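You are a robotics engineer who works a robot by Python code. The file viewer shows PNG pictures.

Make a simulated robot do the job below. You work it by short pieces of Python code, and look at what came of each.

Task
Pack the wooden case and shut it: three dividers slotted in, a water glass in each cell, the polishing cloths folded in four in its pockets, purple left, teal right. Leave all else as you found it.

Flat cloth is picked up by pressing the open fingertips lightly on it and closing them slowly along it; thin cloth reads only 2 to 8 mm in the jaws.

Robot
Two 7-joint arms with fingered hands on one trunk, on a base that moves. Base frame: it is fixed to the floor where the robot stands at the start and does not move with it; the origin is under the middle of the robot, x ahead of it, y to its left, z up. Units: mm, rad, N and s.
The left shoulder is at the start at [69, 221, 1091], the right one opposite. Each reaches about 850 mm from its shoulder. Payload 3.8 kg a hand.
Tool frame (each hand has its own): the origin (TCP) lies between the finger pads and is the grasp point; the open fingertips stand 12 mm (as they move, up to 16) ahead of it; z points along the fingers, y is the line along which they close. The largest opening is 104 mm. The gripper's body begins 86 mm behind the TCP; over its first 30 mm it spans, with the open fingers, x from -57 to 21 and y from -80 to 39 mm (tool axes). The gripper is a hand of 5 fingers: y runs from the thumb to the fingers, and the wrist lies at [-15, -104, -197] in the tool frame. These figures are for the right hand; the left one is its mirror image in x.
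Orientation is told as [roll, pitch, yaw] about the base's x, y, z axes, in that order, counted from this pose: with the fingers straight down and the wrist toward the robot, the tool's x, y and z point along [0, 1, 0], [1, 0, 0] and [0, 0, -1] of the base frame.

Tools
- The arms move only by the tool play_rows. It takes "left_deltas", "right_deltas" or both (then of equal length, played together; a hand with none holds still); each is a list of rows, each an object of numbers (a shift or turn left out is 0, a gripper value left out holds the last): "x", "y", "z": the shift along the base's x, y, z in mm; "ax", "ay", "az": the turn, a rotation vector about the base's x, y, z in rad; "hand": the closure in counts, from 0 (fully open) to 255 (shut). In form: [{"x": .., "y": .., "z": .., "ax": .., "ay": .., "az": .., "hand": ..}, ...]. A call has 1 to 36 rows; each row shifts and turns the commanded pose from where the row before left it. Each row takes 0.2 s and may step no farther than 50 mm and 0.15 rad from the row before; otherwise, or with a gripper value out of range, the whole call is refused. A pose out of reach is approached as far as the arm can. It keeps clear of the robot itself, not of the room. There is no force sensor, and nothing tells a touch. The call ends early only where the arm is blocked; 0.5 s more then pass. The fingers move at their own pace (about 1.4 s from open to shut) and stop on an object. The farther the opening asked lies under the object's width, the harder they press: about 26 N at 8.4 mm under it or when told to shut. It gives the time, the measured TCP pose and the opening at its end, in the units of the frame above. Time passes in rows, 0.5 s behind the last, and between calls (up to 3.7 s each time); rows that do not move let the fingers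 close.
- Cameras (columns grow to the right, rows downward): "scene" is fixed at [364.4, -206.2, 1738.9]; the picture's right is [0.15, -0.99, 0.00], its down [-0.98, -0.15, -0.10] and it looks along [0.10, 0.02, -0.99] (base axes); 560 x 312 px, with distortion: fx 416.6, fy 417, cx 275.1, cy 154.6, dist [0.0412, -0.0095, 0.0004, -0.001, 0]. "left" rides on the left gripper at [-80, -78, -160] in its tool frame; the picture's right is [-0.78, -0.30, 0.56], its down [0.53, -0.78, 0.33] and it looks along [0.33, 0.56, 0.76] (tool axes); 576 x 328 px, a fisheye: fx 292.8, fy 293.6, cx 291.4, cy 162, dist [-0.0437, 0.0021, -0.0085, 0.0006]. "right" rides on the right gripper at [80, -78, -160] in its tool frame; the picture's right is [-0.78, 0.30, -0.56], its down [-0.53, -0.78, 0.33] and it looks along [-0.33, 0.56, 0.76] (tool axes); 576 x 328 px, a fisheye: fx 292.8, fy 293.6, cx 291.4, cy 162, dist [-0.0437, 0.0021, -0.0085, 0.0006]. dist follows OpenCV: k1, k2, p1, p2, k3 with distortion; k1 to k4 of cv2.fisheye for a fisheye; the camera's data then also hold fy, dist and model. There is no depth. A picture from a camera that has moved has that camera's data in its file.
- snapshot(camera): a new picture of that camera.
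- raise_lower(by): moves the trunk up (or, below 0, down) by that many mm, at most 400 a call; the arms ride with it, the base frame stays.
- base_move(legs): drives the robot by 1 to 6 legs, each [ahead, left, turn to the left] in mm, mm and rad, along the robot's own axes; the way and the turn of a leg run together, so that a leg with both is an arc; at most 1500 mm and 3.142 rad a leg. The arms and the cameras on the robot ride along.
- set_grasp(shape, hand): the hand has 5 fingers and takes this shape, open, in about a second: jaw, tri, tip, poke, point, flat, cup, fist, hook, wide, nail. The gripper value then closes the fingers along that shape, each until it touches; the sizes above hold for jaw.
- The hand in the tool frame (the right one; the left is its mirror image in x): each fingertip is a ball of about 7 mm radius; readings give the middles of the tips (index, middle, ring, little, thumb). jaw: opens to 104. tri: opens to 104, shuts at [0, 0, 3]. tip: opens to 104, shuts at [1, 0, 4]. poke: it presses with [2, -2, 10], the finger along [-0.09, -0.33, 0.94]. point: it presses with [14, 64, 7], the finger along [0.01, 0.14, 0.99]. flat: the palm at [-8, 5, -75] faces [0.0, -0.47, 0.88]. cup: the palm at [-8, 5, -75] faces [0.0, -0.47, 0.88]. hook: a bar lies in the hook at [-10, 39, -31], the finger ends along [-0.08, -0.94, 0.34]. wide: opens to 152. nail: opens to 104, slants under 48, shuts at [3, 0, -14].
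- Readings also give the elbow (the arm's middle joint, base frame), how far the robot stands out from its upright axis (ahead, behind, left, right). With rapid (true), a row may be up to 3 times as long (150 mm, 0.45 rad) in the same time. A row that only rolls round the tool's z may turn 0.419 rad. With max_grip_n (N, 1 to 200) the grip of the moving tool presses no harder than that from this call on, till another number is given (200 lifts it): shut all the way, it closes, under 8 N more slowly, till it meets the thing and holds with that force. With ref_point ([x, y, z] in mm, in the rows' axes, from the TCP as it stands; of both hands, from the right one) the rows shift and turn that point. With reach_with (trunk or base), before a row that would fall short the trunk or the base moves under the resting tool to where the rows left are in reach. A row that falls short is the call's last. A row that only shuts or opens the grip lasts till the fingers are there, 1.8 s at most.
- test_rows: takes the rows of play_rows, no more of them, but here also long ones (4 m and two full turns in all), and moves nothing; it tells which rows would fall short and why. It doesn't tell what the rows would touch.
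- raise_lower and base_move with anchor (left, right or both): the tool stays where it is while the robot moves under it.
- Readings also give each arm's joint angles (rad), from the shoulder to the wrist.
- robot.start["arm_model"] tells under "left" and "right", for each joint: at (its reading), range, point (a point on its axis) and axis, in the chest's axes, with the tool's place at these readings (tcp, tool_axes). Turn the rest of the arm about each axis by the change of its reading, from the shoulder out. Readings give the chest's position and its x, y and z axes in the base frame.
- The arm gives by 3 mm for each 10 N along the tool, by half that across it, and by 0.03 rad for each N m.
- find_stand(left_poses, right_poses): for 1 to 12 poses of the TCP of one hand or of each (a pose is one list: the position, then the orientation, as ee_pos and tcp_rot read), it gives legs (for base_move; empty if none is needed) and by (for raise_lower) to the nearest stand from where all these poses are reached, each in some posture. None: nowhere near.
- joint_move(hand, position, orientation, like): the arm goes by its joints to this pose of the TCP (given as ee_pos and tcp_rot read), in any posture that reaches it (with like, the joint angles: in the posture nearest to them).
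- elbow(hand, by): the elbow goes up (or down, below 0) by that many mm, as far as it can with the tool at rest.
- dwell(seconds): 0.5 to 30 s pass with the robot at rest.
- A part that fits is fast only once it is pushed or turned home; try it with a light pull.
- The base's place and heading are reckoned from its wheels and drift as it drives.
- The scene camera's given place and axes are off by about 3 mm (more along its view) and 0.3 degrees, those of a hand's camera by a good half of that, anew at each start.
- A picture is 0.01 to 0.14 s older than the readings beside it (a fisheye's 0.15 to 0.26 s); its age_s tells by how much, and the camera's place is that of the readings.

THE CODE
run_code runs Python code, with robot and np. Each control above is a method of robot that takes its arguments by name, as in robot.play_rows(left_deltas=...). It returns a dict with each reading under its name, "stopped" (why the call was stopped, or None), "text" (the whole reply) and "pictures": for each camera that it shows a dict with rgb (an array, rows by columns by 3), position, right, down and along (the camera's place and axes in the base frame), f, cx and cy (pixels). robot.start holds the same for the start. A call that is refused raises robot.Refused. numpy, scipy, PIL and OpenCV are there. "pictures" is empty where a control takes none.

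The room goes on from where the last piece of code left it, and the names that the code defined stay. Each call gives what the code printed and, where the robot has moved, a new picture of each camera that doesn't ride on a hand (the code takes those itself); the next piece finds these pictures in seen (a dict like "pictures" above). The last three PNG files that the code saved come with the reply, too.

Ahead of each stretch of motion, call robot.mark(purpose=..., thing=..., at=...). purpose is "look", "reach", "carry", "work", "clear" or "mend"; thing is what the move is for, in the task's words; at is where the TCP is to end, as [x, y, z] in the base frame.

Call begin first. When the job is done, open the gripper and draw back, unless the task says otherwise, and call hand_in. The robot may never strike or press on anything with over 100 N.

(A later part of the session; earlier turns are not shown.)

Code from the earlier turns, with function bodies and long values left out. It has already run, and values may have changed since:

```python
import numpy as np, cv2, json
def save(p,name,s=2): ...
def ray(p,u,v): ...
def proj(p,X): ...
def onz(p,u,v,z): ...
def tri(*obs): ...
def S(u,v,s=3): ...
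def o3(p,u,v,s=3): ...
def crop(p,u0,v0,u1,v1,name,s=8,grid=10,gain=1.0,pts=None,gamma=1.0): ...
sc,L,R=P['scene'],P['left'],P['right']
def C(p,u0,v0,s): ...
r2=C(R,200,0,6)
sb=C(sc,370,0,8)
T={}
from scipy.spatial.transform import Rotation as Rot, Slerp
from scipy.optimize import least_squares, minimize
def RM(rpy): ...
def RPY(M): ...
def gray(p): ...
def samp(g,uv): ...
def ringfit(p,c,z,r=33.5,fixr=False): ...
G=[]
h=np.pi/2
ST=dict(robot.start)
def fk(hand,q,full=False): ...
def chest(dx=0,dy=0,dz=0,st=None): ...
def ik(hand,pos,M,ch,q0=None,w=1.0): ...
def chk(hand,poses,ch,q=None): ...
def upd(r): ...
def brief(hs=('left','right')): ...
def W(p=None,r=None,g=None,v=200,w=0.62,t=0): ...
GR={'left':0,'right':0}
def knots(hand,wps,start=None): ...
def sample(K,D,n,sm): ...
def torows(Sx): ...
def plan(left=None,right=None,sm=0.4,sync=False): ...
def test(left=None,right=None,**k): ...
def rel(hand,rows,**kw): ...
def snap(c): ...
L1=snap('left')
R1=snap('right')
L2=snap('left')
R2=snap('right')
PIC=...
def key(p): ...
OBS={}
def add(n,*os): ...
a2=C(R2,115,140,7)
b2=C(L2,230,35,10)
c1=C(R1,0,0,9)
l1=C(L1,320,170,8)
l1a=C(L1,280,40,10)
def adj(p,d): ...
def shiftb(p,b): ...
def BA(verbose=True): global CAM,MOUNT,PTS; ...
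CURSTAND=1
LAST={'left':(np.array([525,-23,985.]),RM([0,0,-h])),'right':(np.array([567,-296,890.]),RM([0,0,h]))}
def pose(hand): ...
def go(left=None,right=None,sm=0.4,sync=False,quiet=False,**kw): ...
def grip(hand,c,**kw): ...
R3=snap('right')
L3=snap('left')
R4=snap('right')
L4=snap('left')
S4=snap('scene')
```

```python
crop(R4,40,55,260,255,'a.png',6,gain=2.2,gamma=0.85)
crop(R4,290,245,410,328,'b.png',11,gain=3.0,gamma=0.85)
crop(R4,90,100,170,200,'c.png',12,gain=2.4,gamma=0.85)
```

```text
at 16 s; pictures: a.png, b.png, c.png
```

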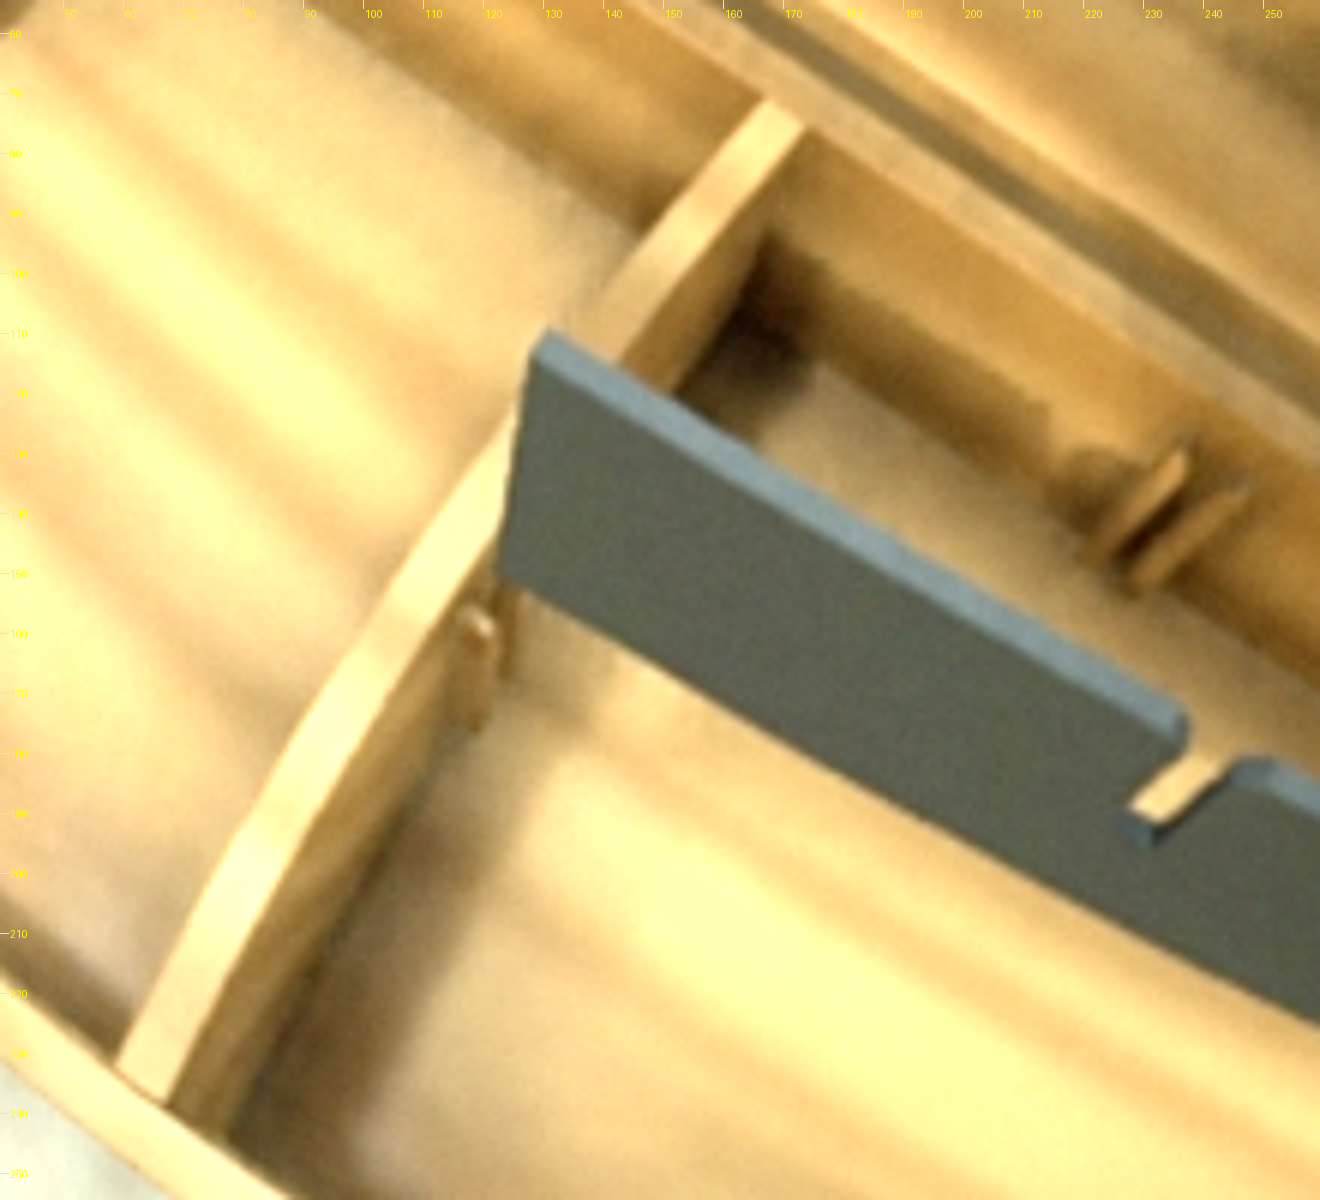

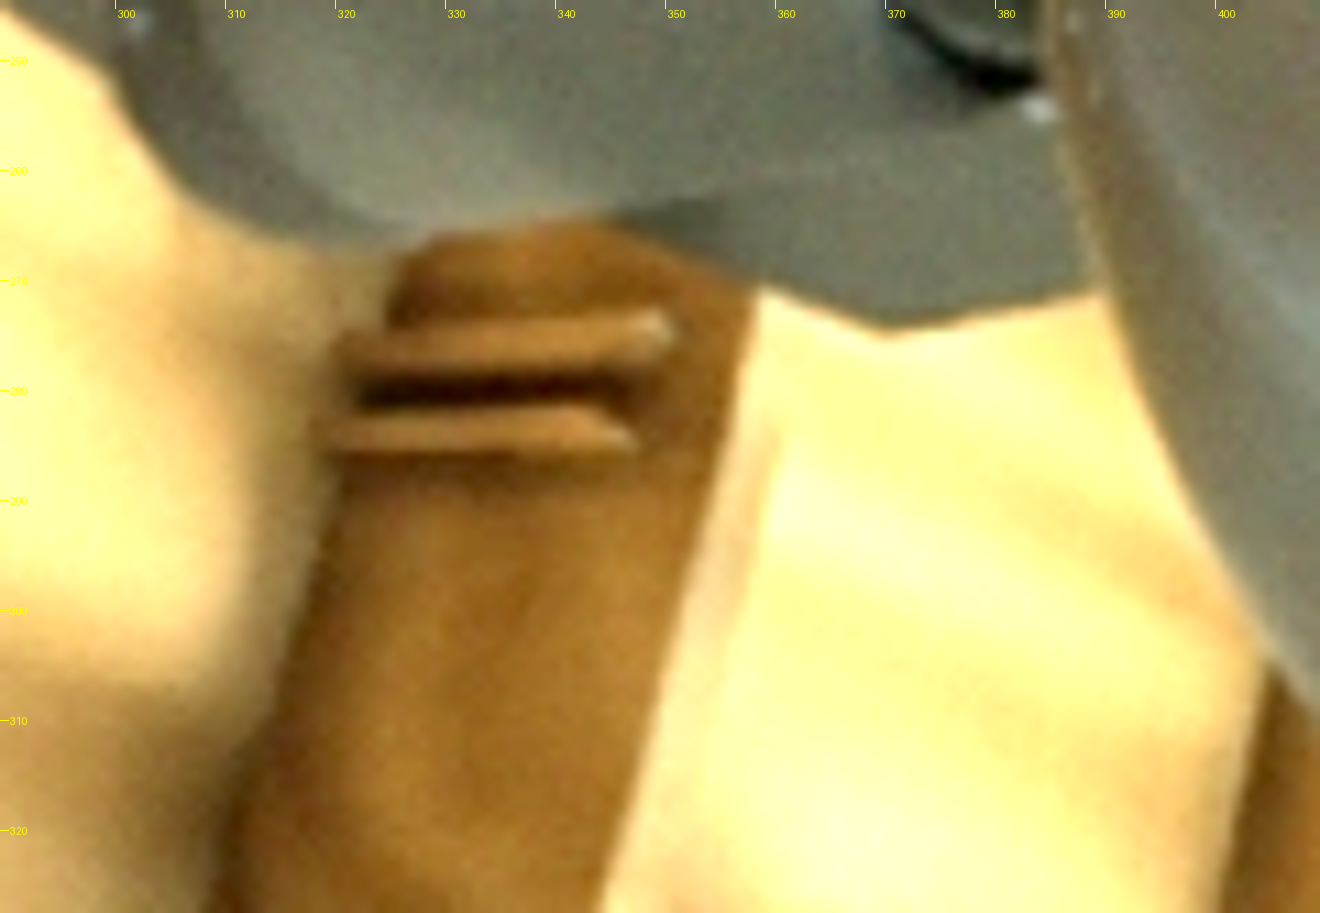

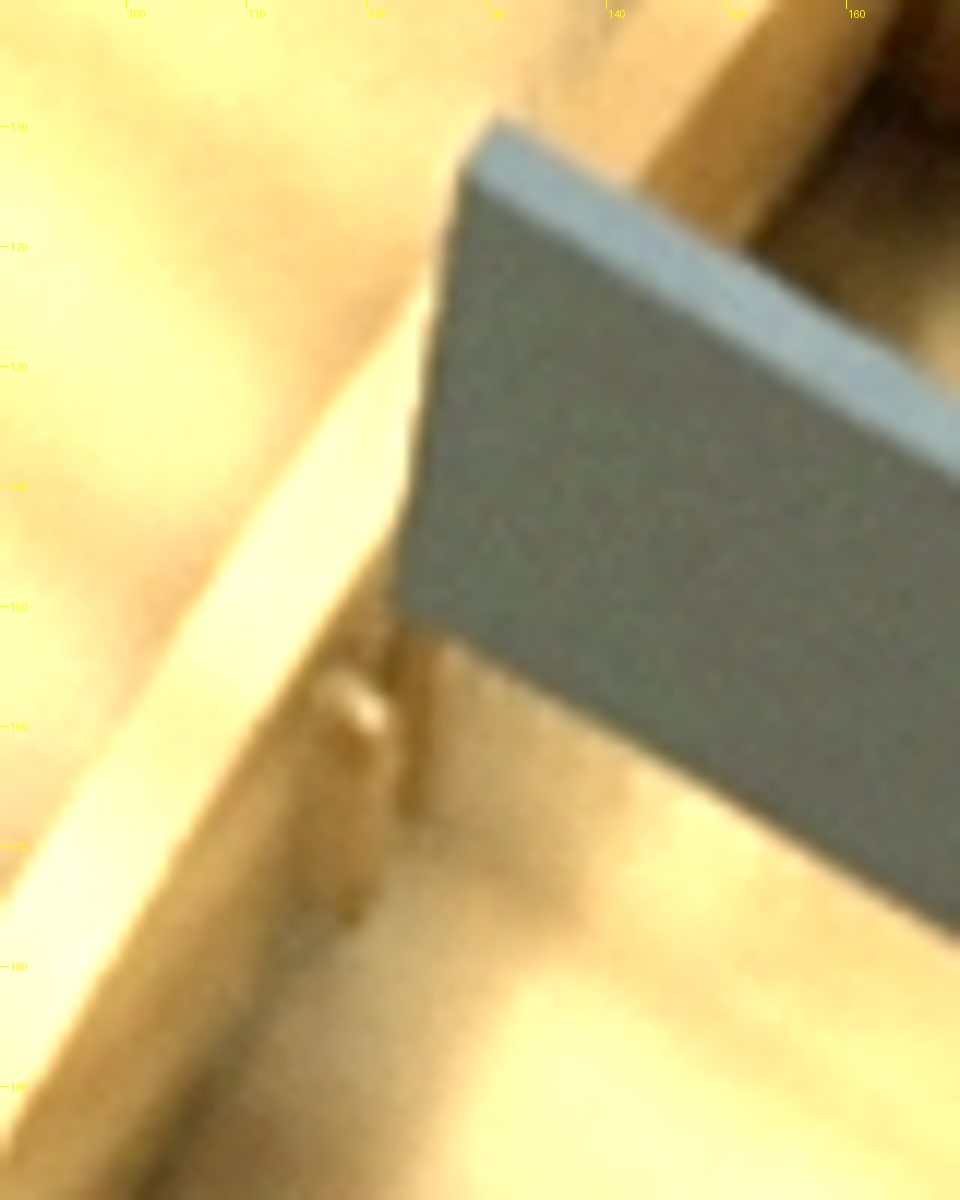

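```python
PIC['R4']=(R4,'right',1)
a4=C(R4,40,55,6); b4=C(R4,290,245,11); c4=C(R4,90,100,12); s4=C(S4,250,0,8); l1b=C(L1,215,150,12)
add('partL front',a4(141,1082)); add('partL back',a4(787,112),o3(L,982,21))
add('ribLn',c4(345,695),l1b(328,497))
add('handleL',o3(R4,1430,157),o3(L1,520,148),o3(L2,247,602))
add('lidTR',o3(R4,1651,651),r2(1392,170),o3(L2,322,238))
add('hingeL',o3(R4,352,73),o3(L,875,80))
BA(False)
for n in ['partL front','partL back','partR front','partR back','case FR inner','case BR inner','ribLn','handleL','lidTR','hingeL','case FL']: print(n,PTS[n].round(1),{k:round(float(np.linalg.norm(proj(CAM[k],PTS[n])[0]-[u,v])),1) for k,u,v in OBS[n]})
def onpl(p,u,v,ax,val):
    o,d=ray(p,u,v); return o+d*(val-o[ax])/d[ax]
c=CAM['R4']; zr=838.5
for nm,o in dict(pLbin=a4(808,126),pLfin=a4(166,1102),pLmid=a4(400,680),pR1=b4(757,290),pR2=b4(600,910),back1=a4(1320,468),back0=a4(630,0),front0=a4(0,968),front1=a4(290,1200),front2=o3(R4,690,980)).items(): print(nm,onz(c,*o[1:],zr).round(1))
for nm,o in dict(top1=b4(660,325),top2=b4(628,440),gr=b4(500,388),grb=b4(350,385)).items(): print(nm,onpl(c,*o[1:],1,-390).round(1))
for nm,o in dict(top1=a4(1188,437),top2=a4(1250,480),gr=a4(1150,530),grb=a4(1118,565)).items(): print(nm,onpl(c,*o[1:],0,858).round(1))
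def fitplate(obs,x0,prior=None):
    def f(x):
        Rm=Rot.from_rotvec(x[3:6]).as_matrix(); res=[]
        for cam,uv,X,w in obs:
            if np.ndim(X)==1: res+=list(w*(proj(cam,Rm@np.array(X)+x[:3])[0]-uv))
            else:
                pts=proj(cam,(Rm@np.linspace(X[0],X[1],60).T).T+x[:3]); i=np.argmin(np.linalg.norm(pts[:-1]-uv,axis=1)); t=pts[i+1]-pts[i]; t/=np.linalg.norm(t)
                res.append(w*np.cross(t,uv-pts[i]))
        if prior is not None: res+=list((x-x0)*prior)
        return np.array(res)
    o=least_squares(f,x0); print('res',o.fun.round(1)); return o.x
HL=118.4; th=2.0
uv=lambda o:np.array(o[1:])
obs=[(c,uv(c4(462,172)),[-th,HL,45],1),(c,uv(c4(498,118)),[th,HL,45],1),(c,uv(c4(395,608)),[-th,HL,0],1),(c,uv(b4(888,338)),[-th,-HL,0],1),
(c,uv(a4(1132,837)),np.array([[-th,40.4,10],[-th,40.4,35]]),1),(c,uv(a4(1320,1025)),np.array([[-th,HL,0],[-th,-HL,0]]),1),(c,uv(a4(1320,783)),np.array([[th,HL,45],[th,-HL,45]]),1),(c,uv(b4(1105,290)),np.array([[-th,-HL,0],[-th,-HL,45]]),1),
(CAM['sc'],uv(s4(275,102)),[-th,HL,0],.7),(CAM['sc'],uv(s4(1140,172)),[-th,-HL,0],.7),(CAM['sc'],uv(s4(1185,78)),[th,-HL,45],.7)]
xL=fitplate(obs,np.array([781,-274,848,0,0,0.])); print(xL.round(3))
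xL2=fitplate(obs[:8],np.array([781,-274,848,0,0,0.])); print(xL2.round(3))
print(CAM['R4']['position']-R4['position'])
```

```text
partL front [ 699.9 -149.4  839.5] {'L': 0.2, 'sc': 0.9, 'R4': 0.2}
partL back [ 858.3 -147.4  837.6] {'R4': 0.4, 'L': 1.8}
partR front [ 700.5 -398.4  840.3] {'R': 0.4, 'sc': 0.3, 'L1': 0.4, 'R1': 0.9}
partR back [ 859.  -396.7  837.9] {'L1': 0.0, 'R': 0.0}
case FR inner [ 701.3 -561.1  838.9] {'L1': 0.4, 'sc': 0.6, 'R1': 0.2}
case BR inner [ 856.3 -559.5  836.1] {'R': 1.5, 'sc': 1.2, 'L1': 0.3, 'R1': 0.7}
ribLn [ 773.2 -154.1  829.2] {'R4': 0.1, 'L1': 0.1}
handleL [ 835.9 -270.6 1026.7] {'R4': 0.7, 'L1': 16.9, 'L2': 42.9}
lidTR [ 884.8 -562.3 1016.6] {'R4': 0.8, 'R': 0.8, 'L2': 0.4}
hingeL [865.8 -72.2 842.8] {'R4': 0.1, 'L': 0.2}
case FL [691.1  18.4 839. ] {'L': 0.6, 'sc': 0.4, 'R2': 1.0}
pLbin [ 858.  -151.1  838.5]
pLfin [ 699.8 -152.9  838.5]
pLmid [ 758.5 -152.4  838.5]
pR1 [ 791.4 -393.8  838.5]
pR2 [ 731.6 -395.3  838.5]
back1 [ 860.5 -243.4  838.5]
back0 [ 858.4 -116.1  838.5]
front0 [ 699.6 -126.3  838.5]
front1 [ 699.  -171.3  838.5]
front2 [ 700.4 -284.6  838.5]
top1 [ 787. -390.  831.]
top2 [ 775.5 -390.   830.8]
gr [ 781.3 -390.   811.1]
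grb [ 782.1 -390.   788.2]
top1 [ 858.  -225.1  829.2]
top2 [ 858.  -236.7  829.2]
gr [ 858.  -231.4  801.3]
grb [ 858.  -231.8  786.2]
res [-0.2  0.4  0.4  0.  -0.  -0.5  0.  -0.1 -0.  -0.5  0.2 -0.3 -0.2  0.2 -0.4 -0.2 -0.5 -0.9]
[ 781.39  -275.175  852.786   -0.032    0.078    0.05 ]
res [-0.3  0.4  0.4  0.  -0.1 -0.4  0.1 -0.2  0.1 -0.5  0.4 -0.1]
[ 781.406 -275.145  852.708   -0.034    0.081    0.05 ]
[0.41298917 1.65333952 2.2452749 ]
at 16 s; pictures: none, as the robot has not moved
```

```python
del OBS['handleL']
add('handleL',o3(L1,520,148),o3(L2,247,602)); add('handleR',o3(R4,1430,157),o3(L1,655,15),o3(L2,258,485))
BA(False)
for n in ['partL front','partL back','partR front','partR back','case FR inner','case BR inner','ribLn','handleL','handleR','lidTR','hingeL','case FL']: print(n,PTS[n].round(1),{k:round(float(np.linalg.norm(proj(CAM[k],PTS[n])[0]-[u,v])),1) for k,u,v in OBS[n]})
c=CAM['R4']; zr=838.5
for nm,o in dict(pLbin=a4(808,126),pLfin=a4(166,1102),pLmid=a4(400,680),pR1=b4(757,290),pR2=b4(600,910),back1=a4(1320,468),back0=a4(630,0),front0=a4(0,968),front1=a4(290,1200),front2=o3(R4,690,980)).items(): print(nm,onz(c,*o[1:],zr).round(1))
for nm,o in dict(top1=b4(660,325),top2=b4(628,440),gr=b4(500,388),grb=b4(350,385)).items(): print(nm,onpl(c,*o[1:],1,-390).round(1))
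for nm,o in dict(top1=a4(1188,437),top2=a4(1250,480),gr=a4(1150,530),grb=a4(1118,565)).items(): print(nm,onpl(c,*o[1:],0,858).round(1))
obs=[((c if i<8 else CAM['sc']),)+o[1:] for i,o in enumerate(obs)]
xL=fitplate(obs,np.array([781,-274,848,0,0,0.])); print(xL.round(3))
print(CAM['R4']['position']-R4['position'],MOUNT)
```

```text
partL front [ 699.7 -150.2  839.3] {'L': 0.7, 'sc': 0.5, 'R4': 0.1}
partL back [ 859.2 -148.2  836.2] {'R4': 0.4, 'L': 1.3}
partR front [ 701.1 -398.6  840. ] {'R': 0.4, 'sc': 0.4, 'L1': 0.4, 'R1': 0.9}
partR back [ 860.2 -396.8  837.4] {'L1': 0.0, 'R': 0.0}
case FR inner [ 701.9 -561.5  838.6] {'L1': 0.5, 'sc': 0.6, 'R1': 0.2}
case BR inner [ 857.2 -559.8  835.8] {'R': 1.5, 'sc': 1.2, 'L1': 0.2, 'R1': 0.7}
ribLn [ 772.4 -155.5  830.8] {'R4': 0.0, 'L1': 0.0}
handleL [ 906.6 -227.7 1017.3] {'L1': 0.5, 'L2': 0.8}
handleR [ 909.2 -317.1 1016.1] {'R4': 0.4, 'L1': 0.3, 'L2': 0.6}
lidTR [ 882.6 -561.  1016.5] {'R4': 0.5, 'R': 0.6, 'L2': 0.8}
hingeL [866.9 -72.3 841.4] {'R4': 0.2, 'L': 0.4}
case FL [691.4  18.4 838.5] {'L': 0.6, 'sc': 0.3, 'R2': 1.0}
pLbin [ 857.8 -152.3  838.5]
pLfin [ 699.6 -154.   838.5]
pLmid [ 758.2 -153.5  838.5]
pR1 [ 790.5 -394.2  838.5]
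pR2 [ 730.9 -395.4  838.5]
back1 [ 860.  -244.5  838.5]
back0 [ 858.2 -117.2  838.5]
front0 [ 699.4 -127.5  838.5]
front1 [ 698.8 -172.4  838.5]
front2 [ 700.  -285.3  838.5]
top1 [ 786.  -390.   831.4]
top2 [ 774.6 -390.   831.2]
gr [ 780.4 -390.   811.6]
grb [ 781.3 -390.   788.7]
top1 [ 858.  -226.3  828.6]
top2 [ 858.  -237.9  828.6]
gr [ 858.  -232.5  800.8]
grb [ 858.  -232.9  785.7]
res [-0.3  0.4  0.4  0.  -0.  -0.5  0.1 -0.2  0.  -0.4  0.3 -0.2  0.1  0.5 -0.2  0.2 -0.3 -0.4]
[ 781.005 -276.268  852.303   -0.031    0.076    0.049]
[-0.47888082  0.18635469  1.71527294] {'scene': array([ 3.05231172, -2.4011958 , -0.57052301,  0.00035881, -0.00985089, -0.00011863]), 'left': array([ 0.30262861,  0.94436805,  1.11801495, -0.00527065,  0.00225693,  0.00147336]), 'right': array([ 0.11824026,  0.04094445, -1.50682416, -0.00335612, -0.00195799,  0.00111277])}
at 16 s; pictures: none, as the robot has not moved
```

```python
def corrected(hand,cur,tgt):
    p,M=pose(hand); Rd=Rot.from_rotvec(tgt[3:]).as_matrix()@Rot.from_rotvec(cur[3:]).as_matrix().T
    return np.array(tgt[:3])+Rd@(p-np.array(cur[:3])),Rd@M
p1,M1=corrected('right',xL,[779.5,-273.8,841,0,0,0.009]); print(p1,RPY(M1))
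go(right=[W(p1+[0,0,4],M1,v=40,w=0.25),W(p1,v=30)])
R5=snap('right'); S5=snap('scene')
crop(R5,40,55,260,255,'a.png',6,gain=2.0,gamma=0.85)
crop(R5,290,245,410,328,'b.png',11,gain=2.6,gamma=0.85)
crop(S5,250,0,420,110,'c.png',8,gain=1.3)
```

```text
[ 778.0540781  -272.44987538  871.04734266] [ 0.0324127  -0.07306512 -0.039551  ]
right [778.3, -272.5, 871.4] [0.028, -0.069, -0.042] w 0.0 q [1.28, 0.24, -1.03, 1.52, 0.43, -1.52, 1.01] el [481.9, -548.4, 966.3]
t 17.0 stopped None chest [182.1, -283.4, 1099.3]
at 17 s; pictures: scene, a.png, b.png, c.png
```

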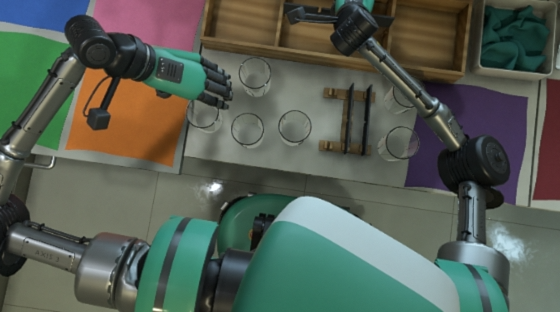

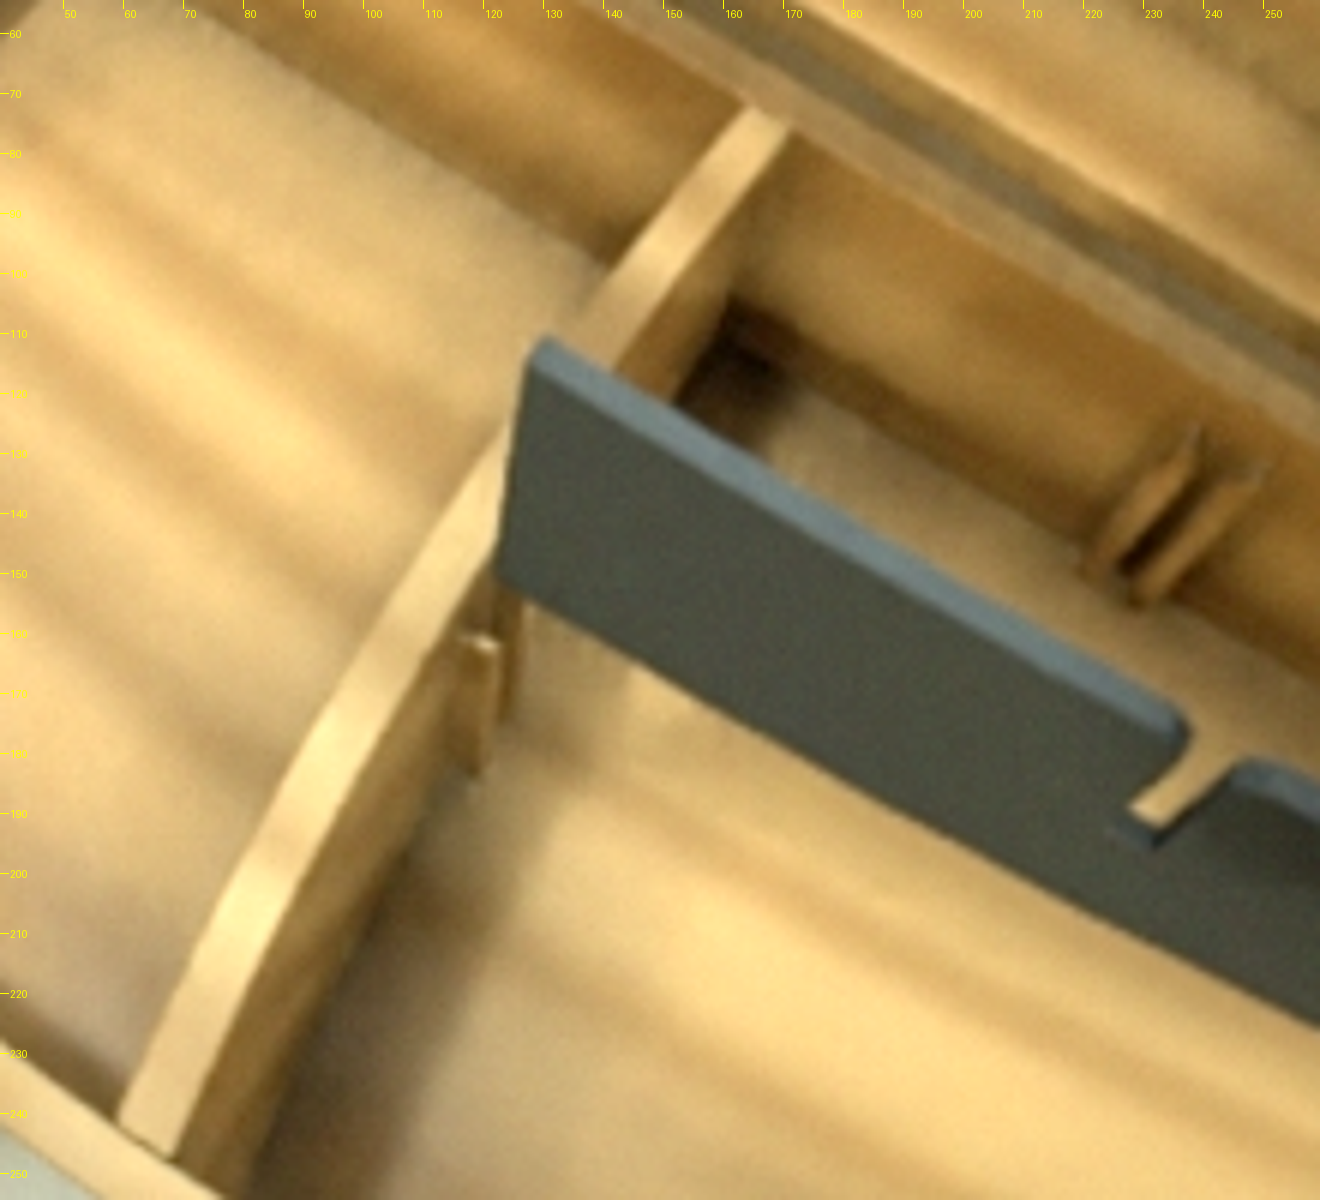

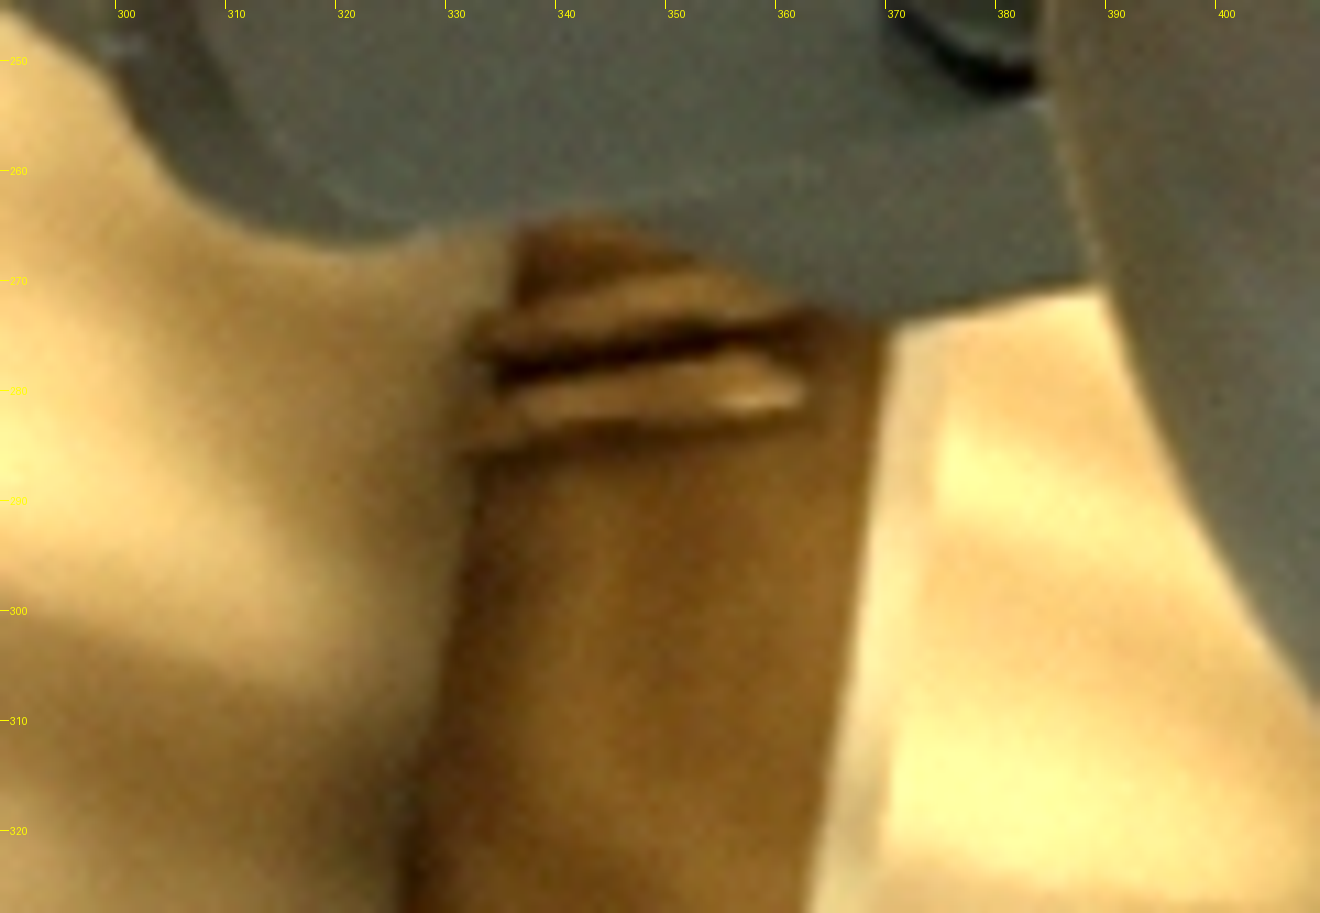

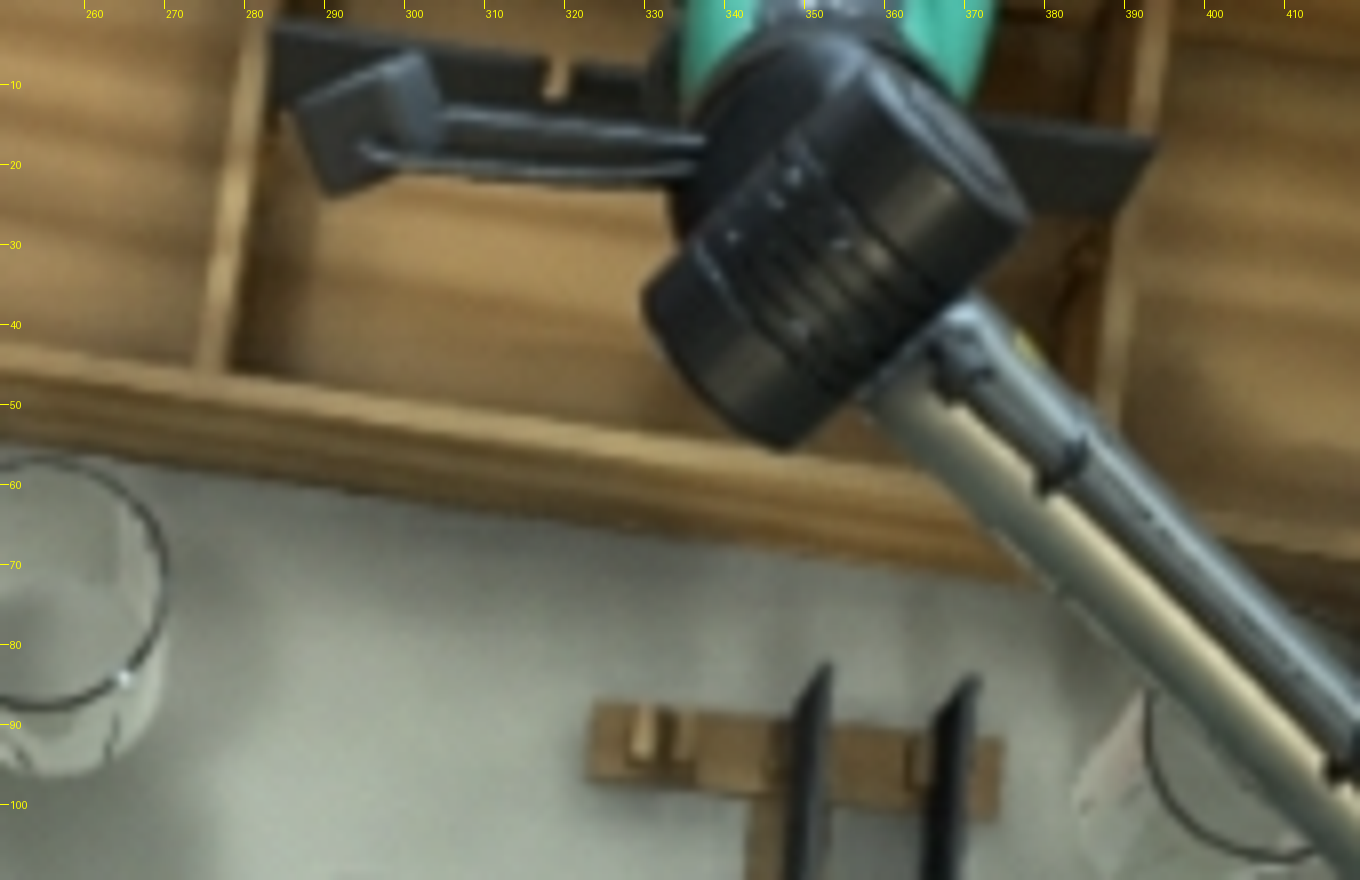

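```python
p,M=pose('right')
go(right=[W(p+[0,0,-22],v=25),W(p+[0,0,-55],v=40)])
R6=snap('right'); S6=snap('scene')
save(R6,'a.png',3)
crop(S6,250,0,420,110,'c.png',8,gain=1.3)
```

```text
right [779.7, -272.6, 817.0] [0.028, -0.07, -0.044] w 0.0 q [1.2, 0.24, -1.07, 1.48, 0.36, -1.42, 1.04] el [471.9, -547.8, 944.1]
t 19.7 stopped None chest [181.0, -283.2, 1099.5]
at 20 s; pictures: scene, a.png, c.png
```

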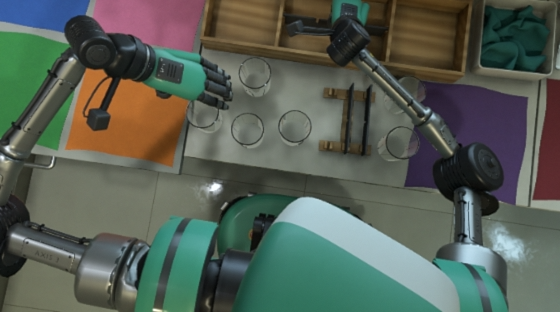

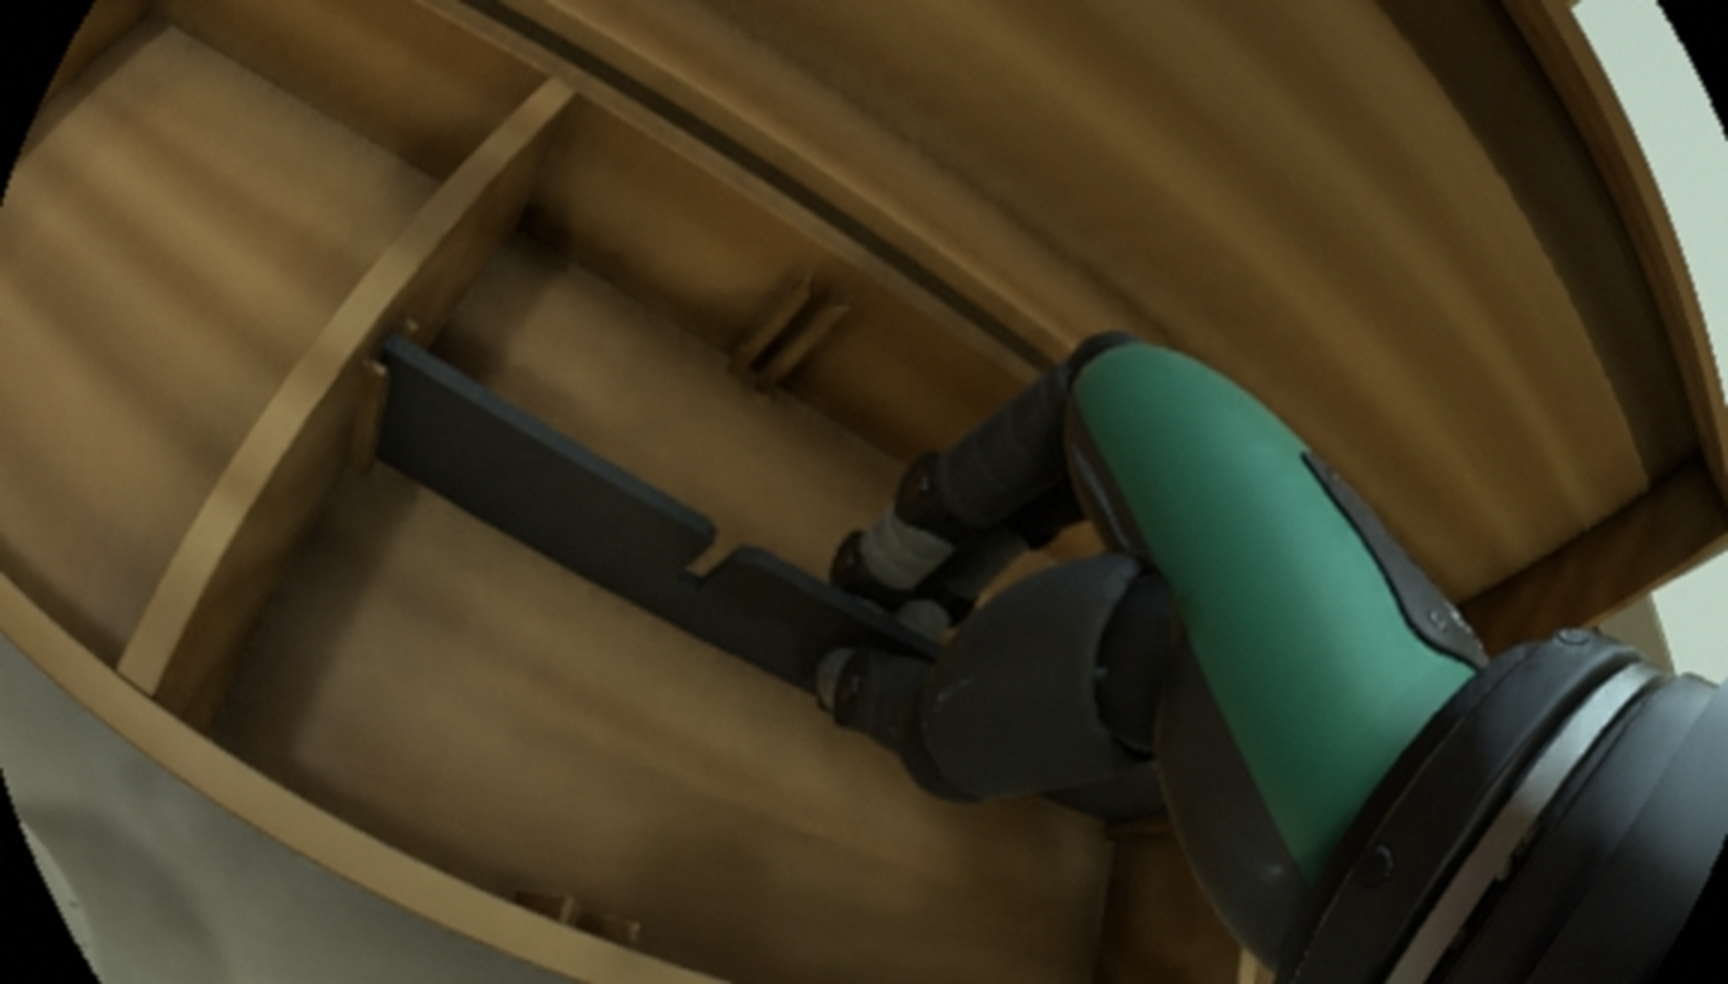

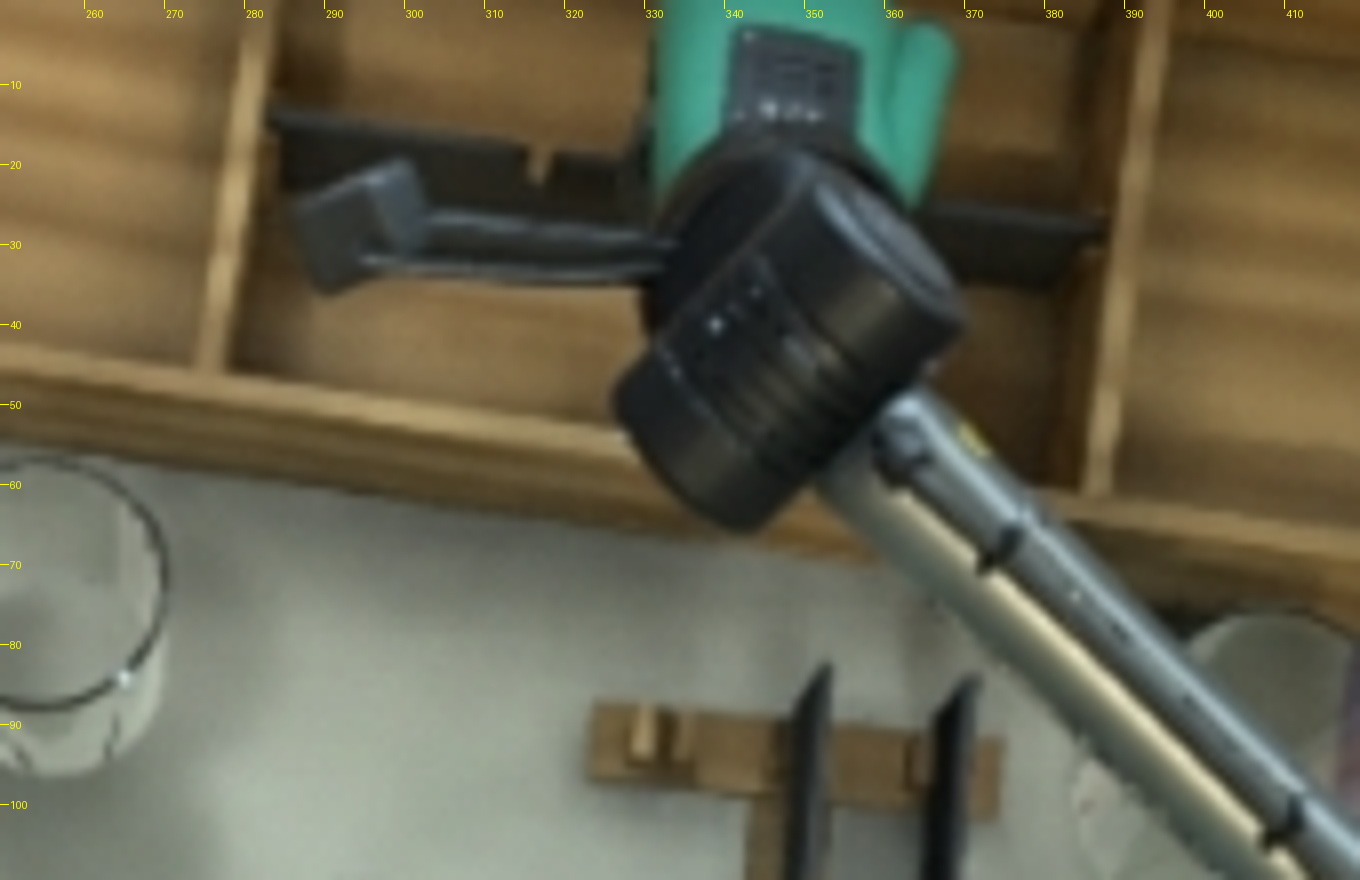

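```python
robot.mark(purpose='work',thing='long divider',at=[779,-273,813])
p,M=pose('right')
go(right=[W(p+[0,0,-6],v=15)])
R7=snap('right')
crop(R6,90,80,290,240,'a.png',6,gain=2.0,gamma=0.85)
crop(R7,90,80,290,240,'b.png',6,gain=2.0,gamma=0.85)
print(LAST['right'][0],ST['right_fingertips'])
```

```text
right [778.3, -273.3, 817.3] [0.03, -0.076, -0.042] w 0.0 q [1.2, 0.24, -1.07, 1.48, 0.35, -1.41, 1.04] el [469.3, -553.6, 943.7]
t 20.7 stopped None chest [179.1, -283.0, 1098.6]
[ 778.77146812 -272.52195514  810.51304336] [[7.8, 4.6, 4.1], [-11.5, 6.2, 3.4], [-24.9, -4.4, -66.3], [-37.0, -5.4, -71.1], [-2.7, -7.3, 2.3]]
at 21 s; pictures: scene, a.png, b.png
```

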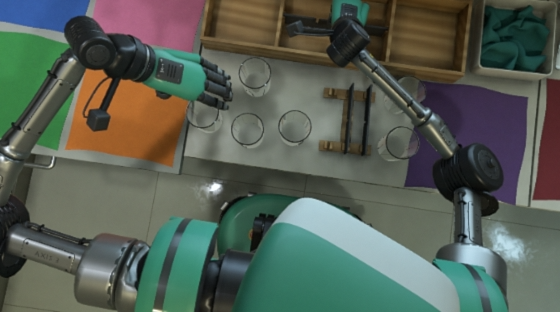

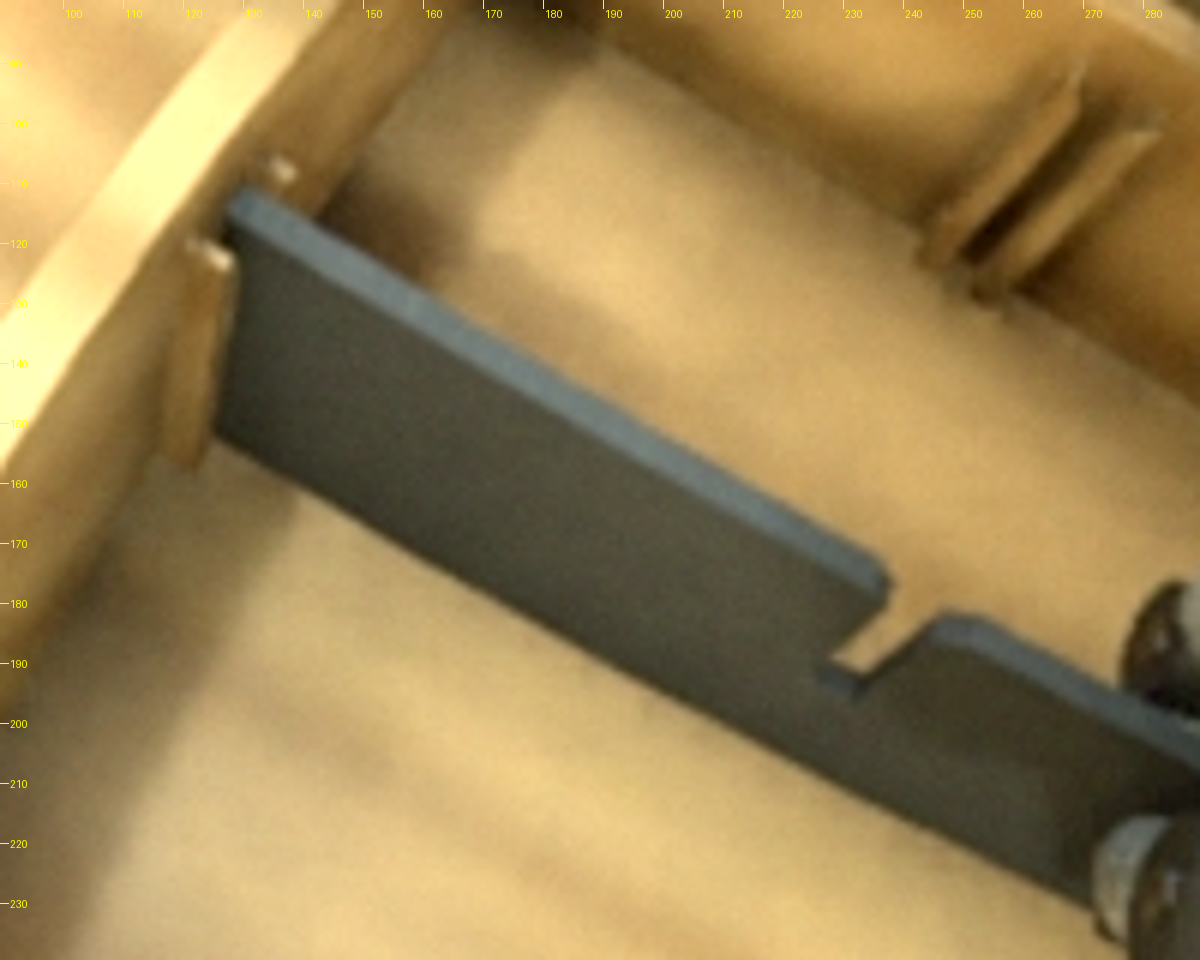

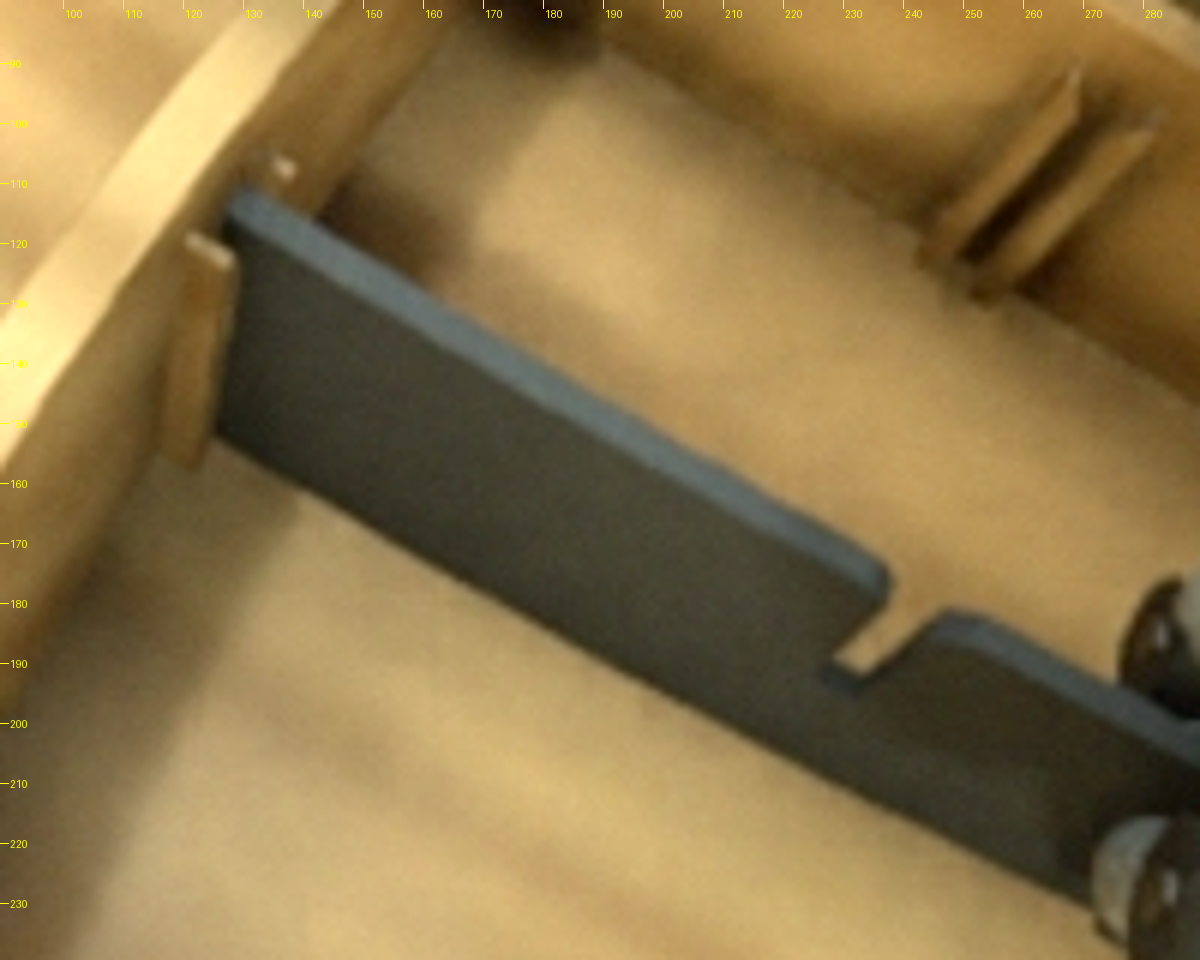

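```python
crop(S6,300,70,400,175,'a.png',10,gain=1.5)
crop(sc,300,70,400,175,'b.png',10,gain=1.5)
robot.mark(purpose='clear',thing='long divider',at=[778,-273,817])
rel('right',[{'z':2,'hand':205},{'z':2},{'z':2},{}])
LAST['right']=None
```

```text
right [778.1, -272.8, 817.0] [0.027, -0.069, -0.042] w 19.1 q [1.2, 0.24, -1.07, 1.48, 0.36, -1.42, 1.04] el [469.3, -547.5, 945.1]
t 22.0 stopped None chest [181.1, -283.3, 1098.3]
at 22 s; pictures: scene, a.png, b.png
```

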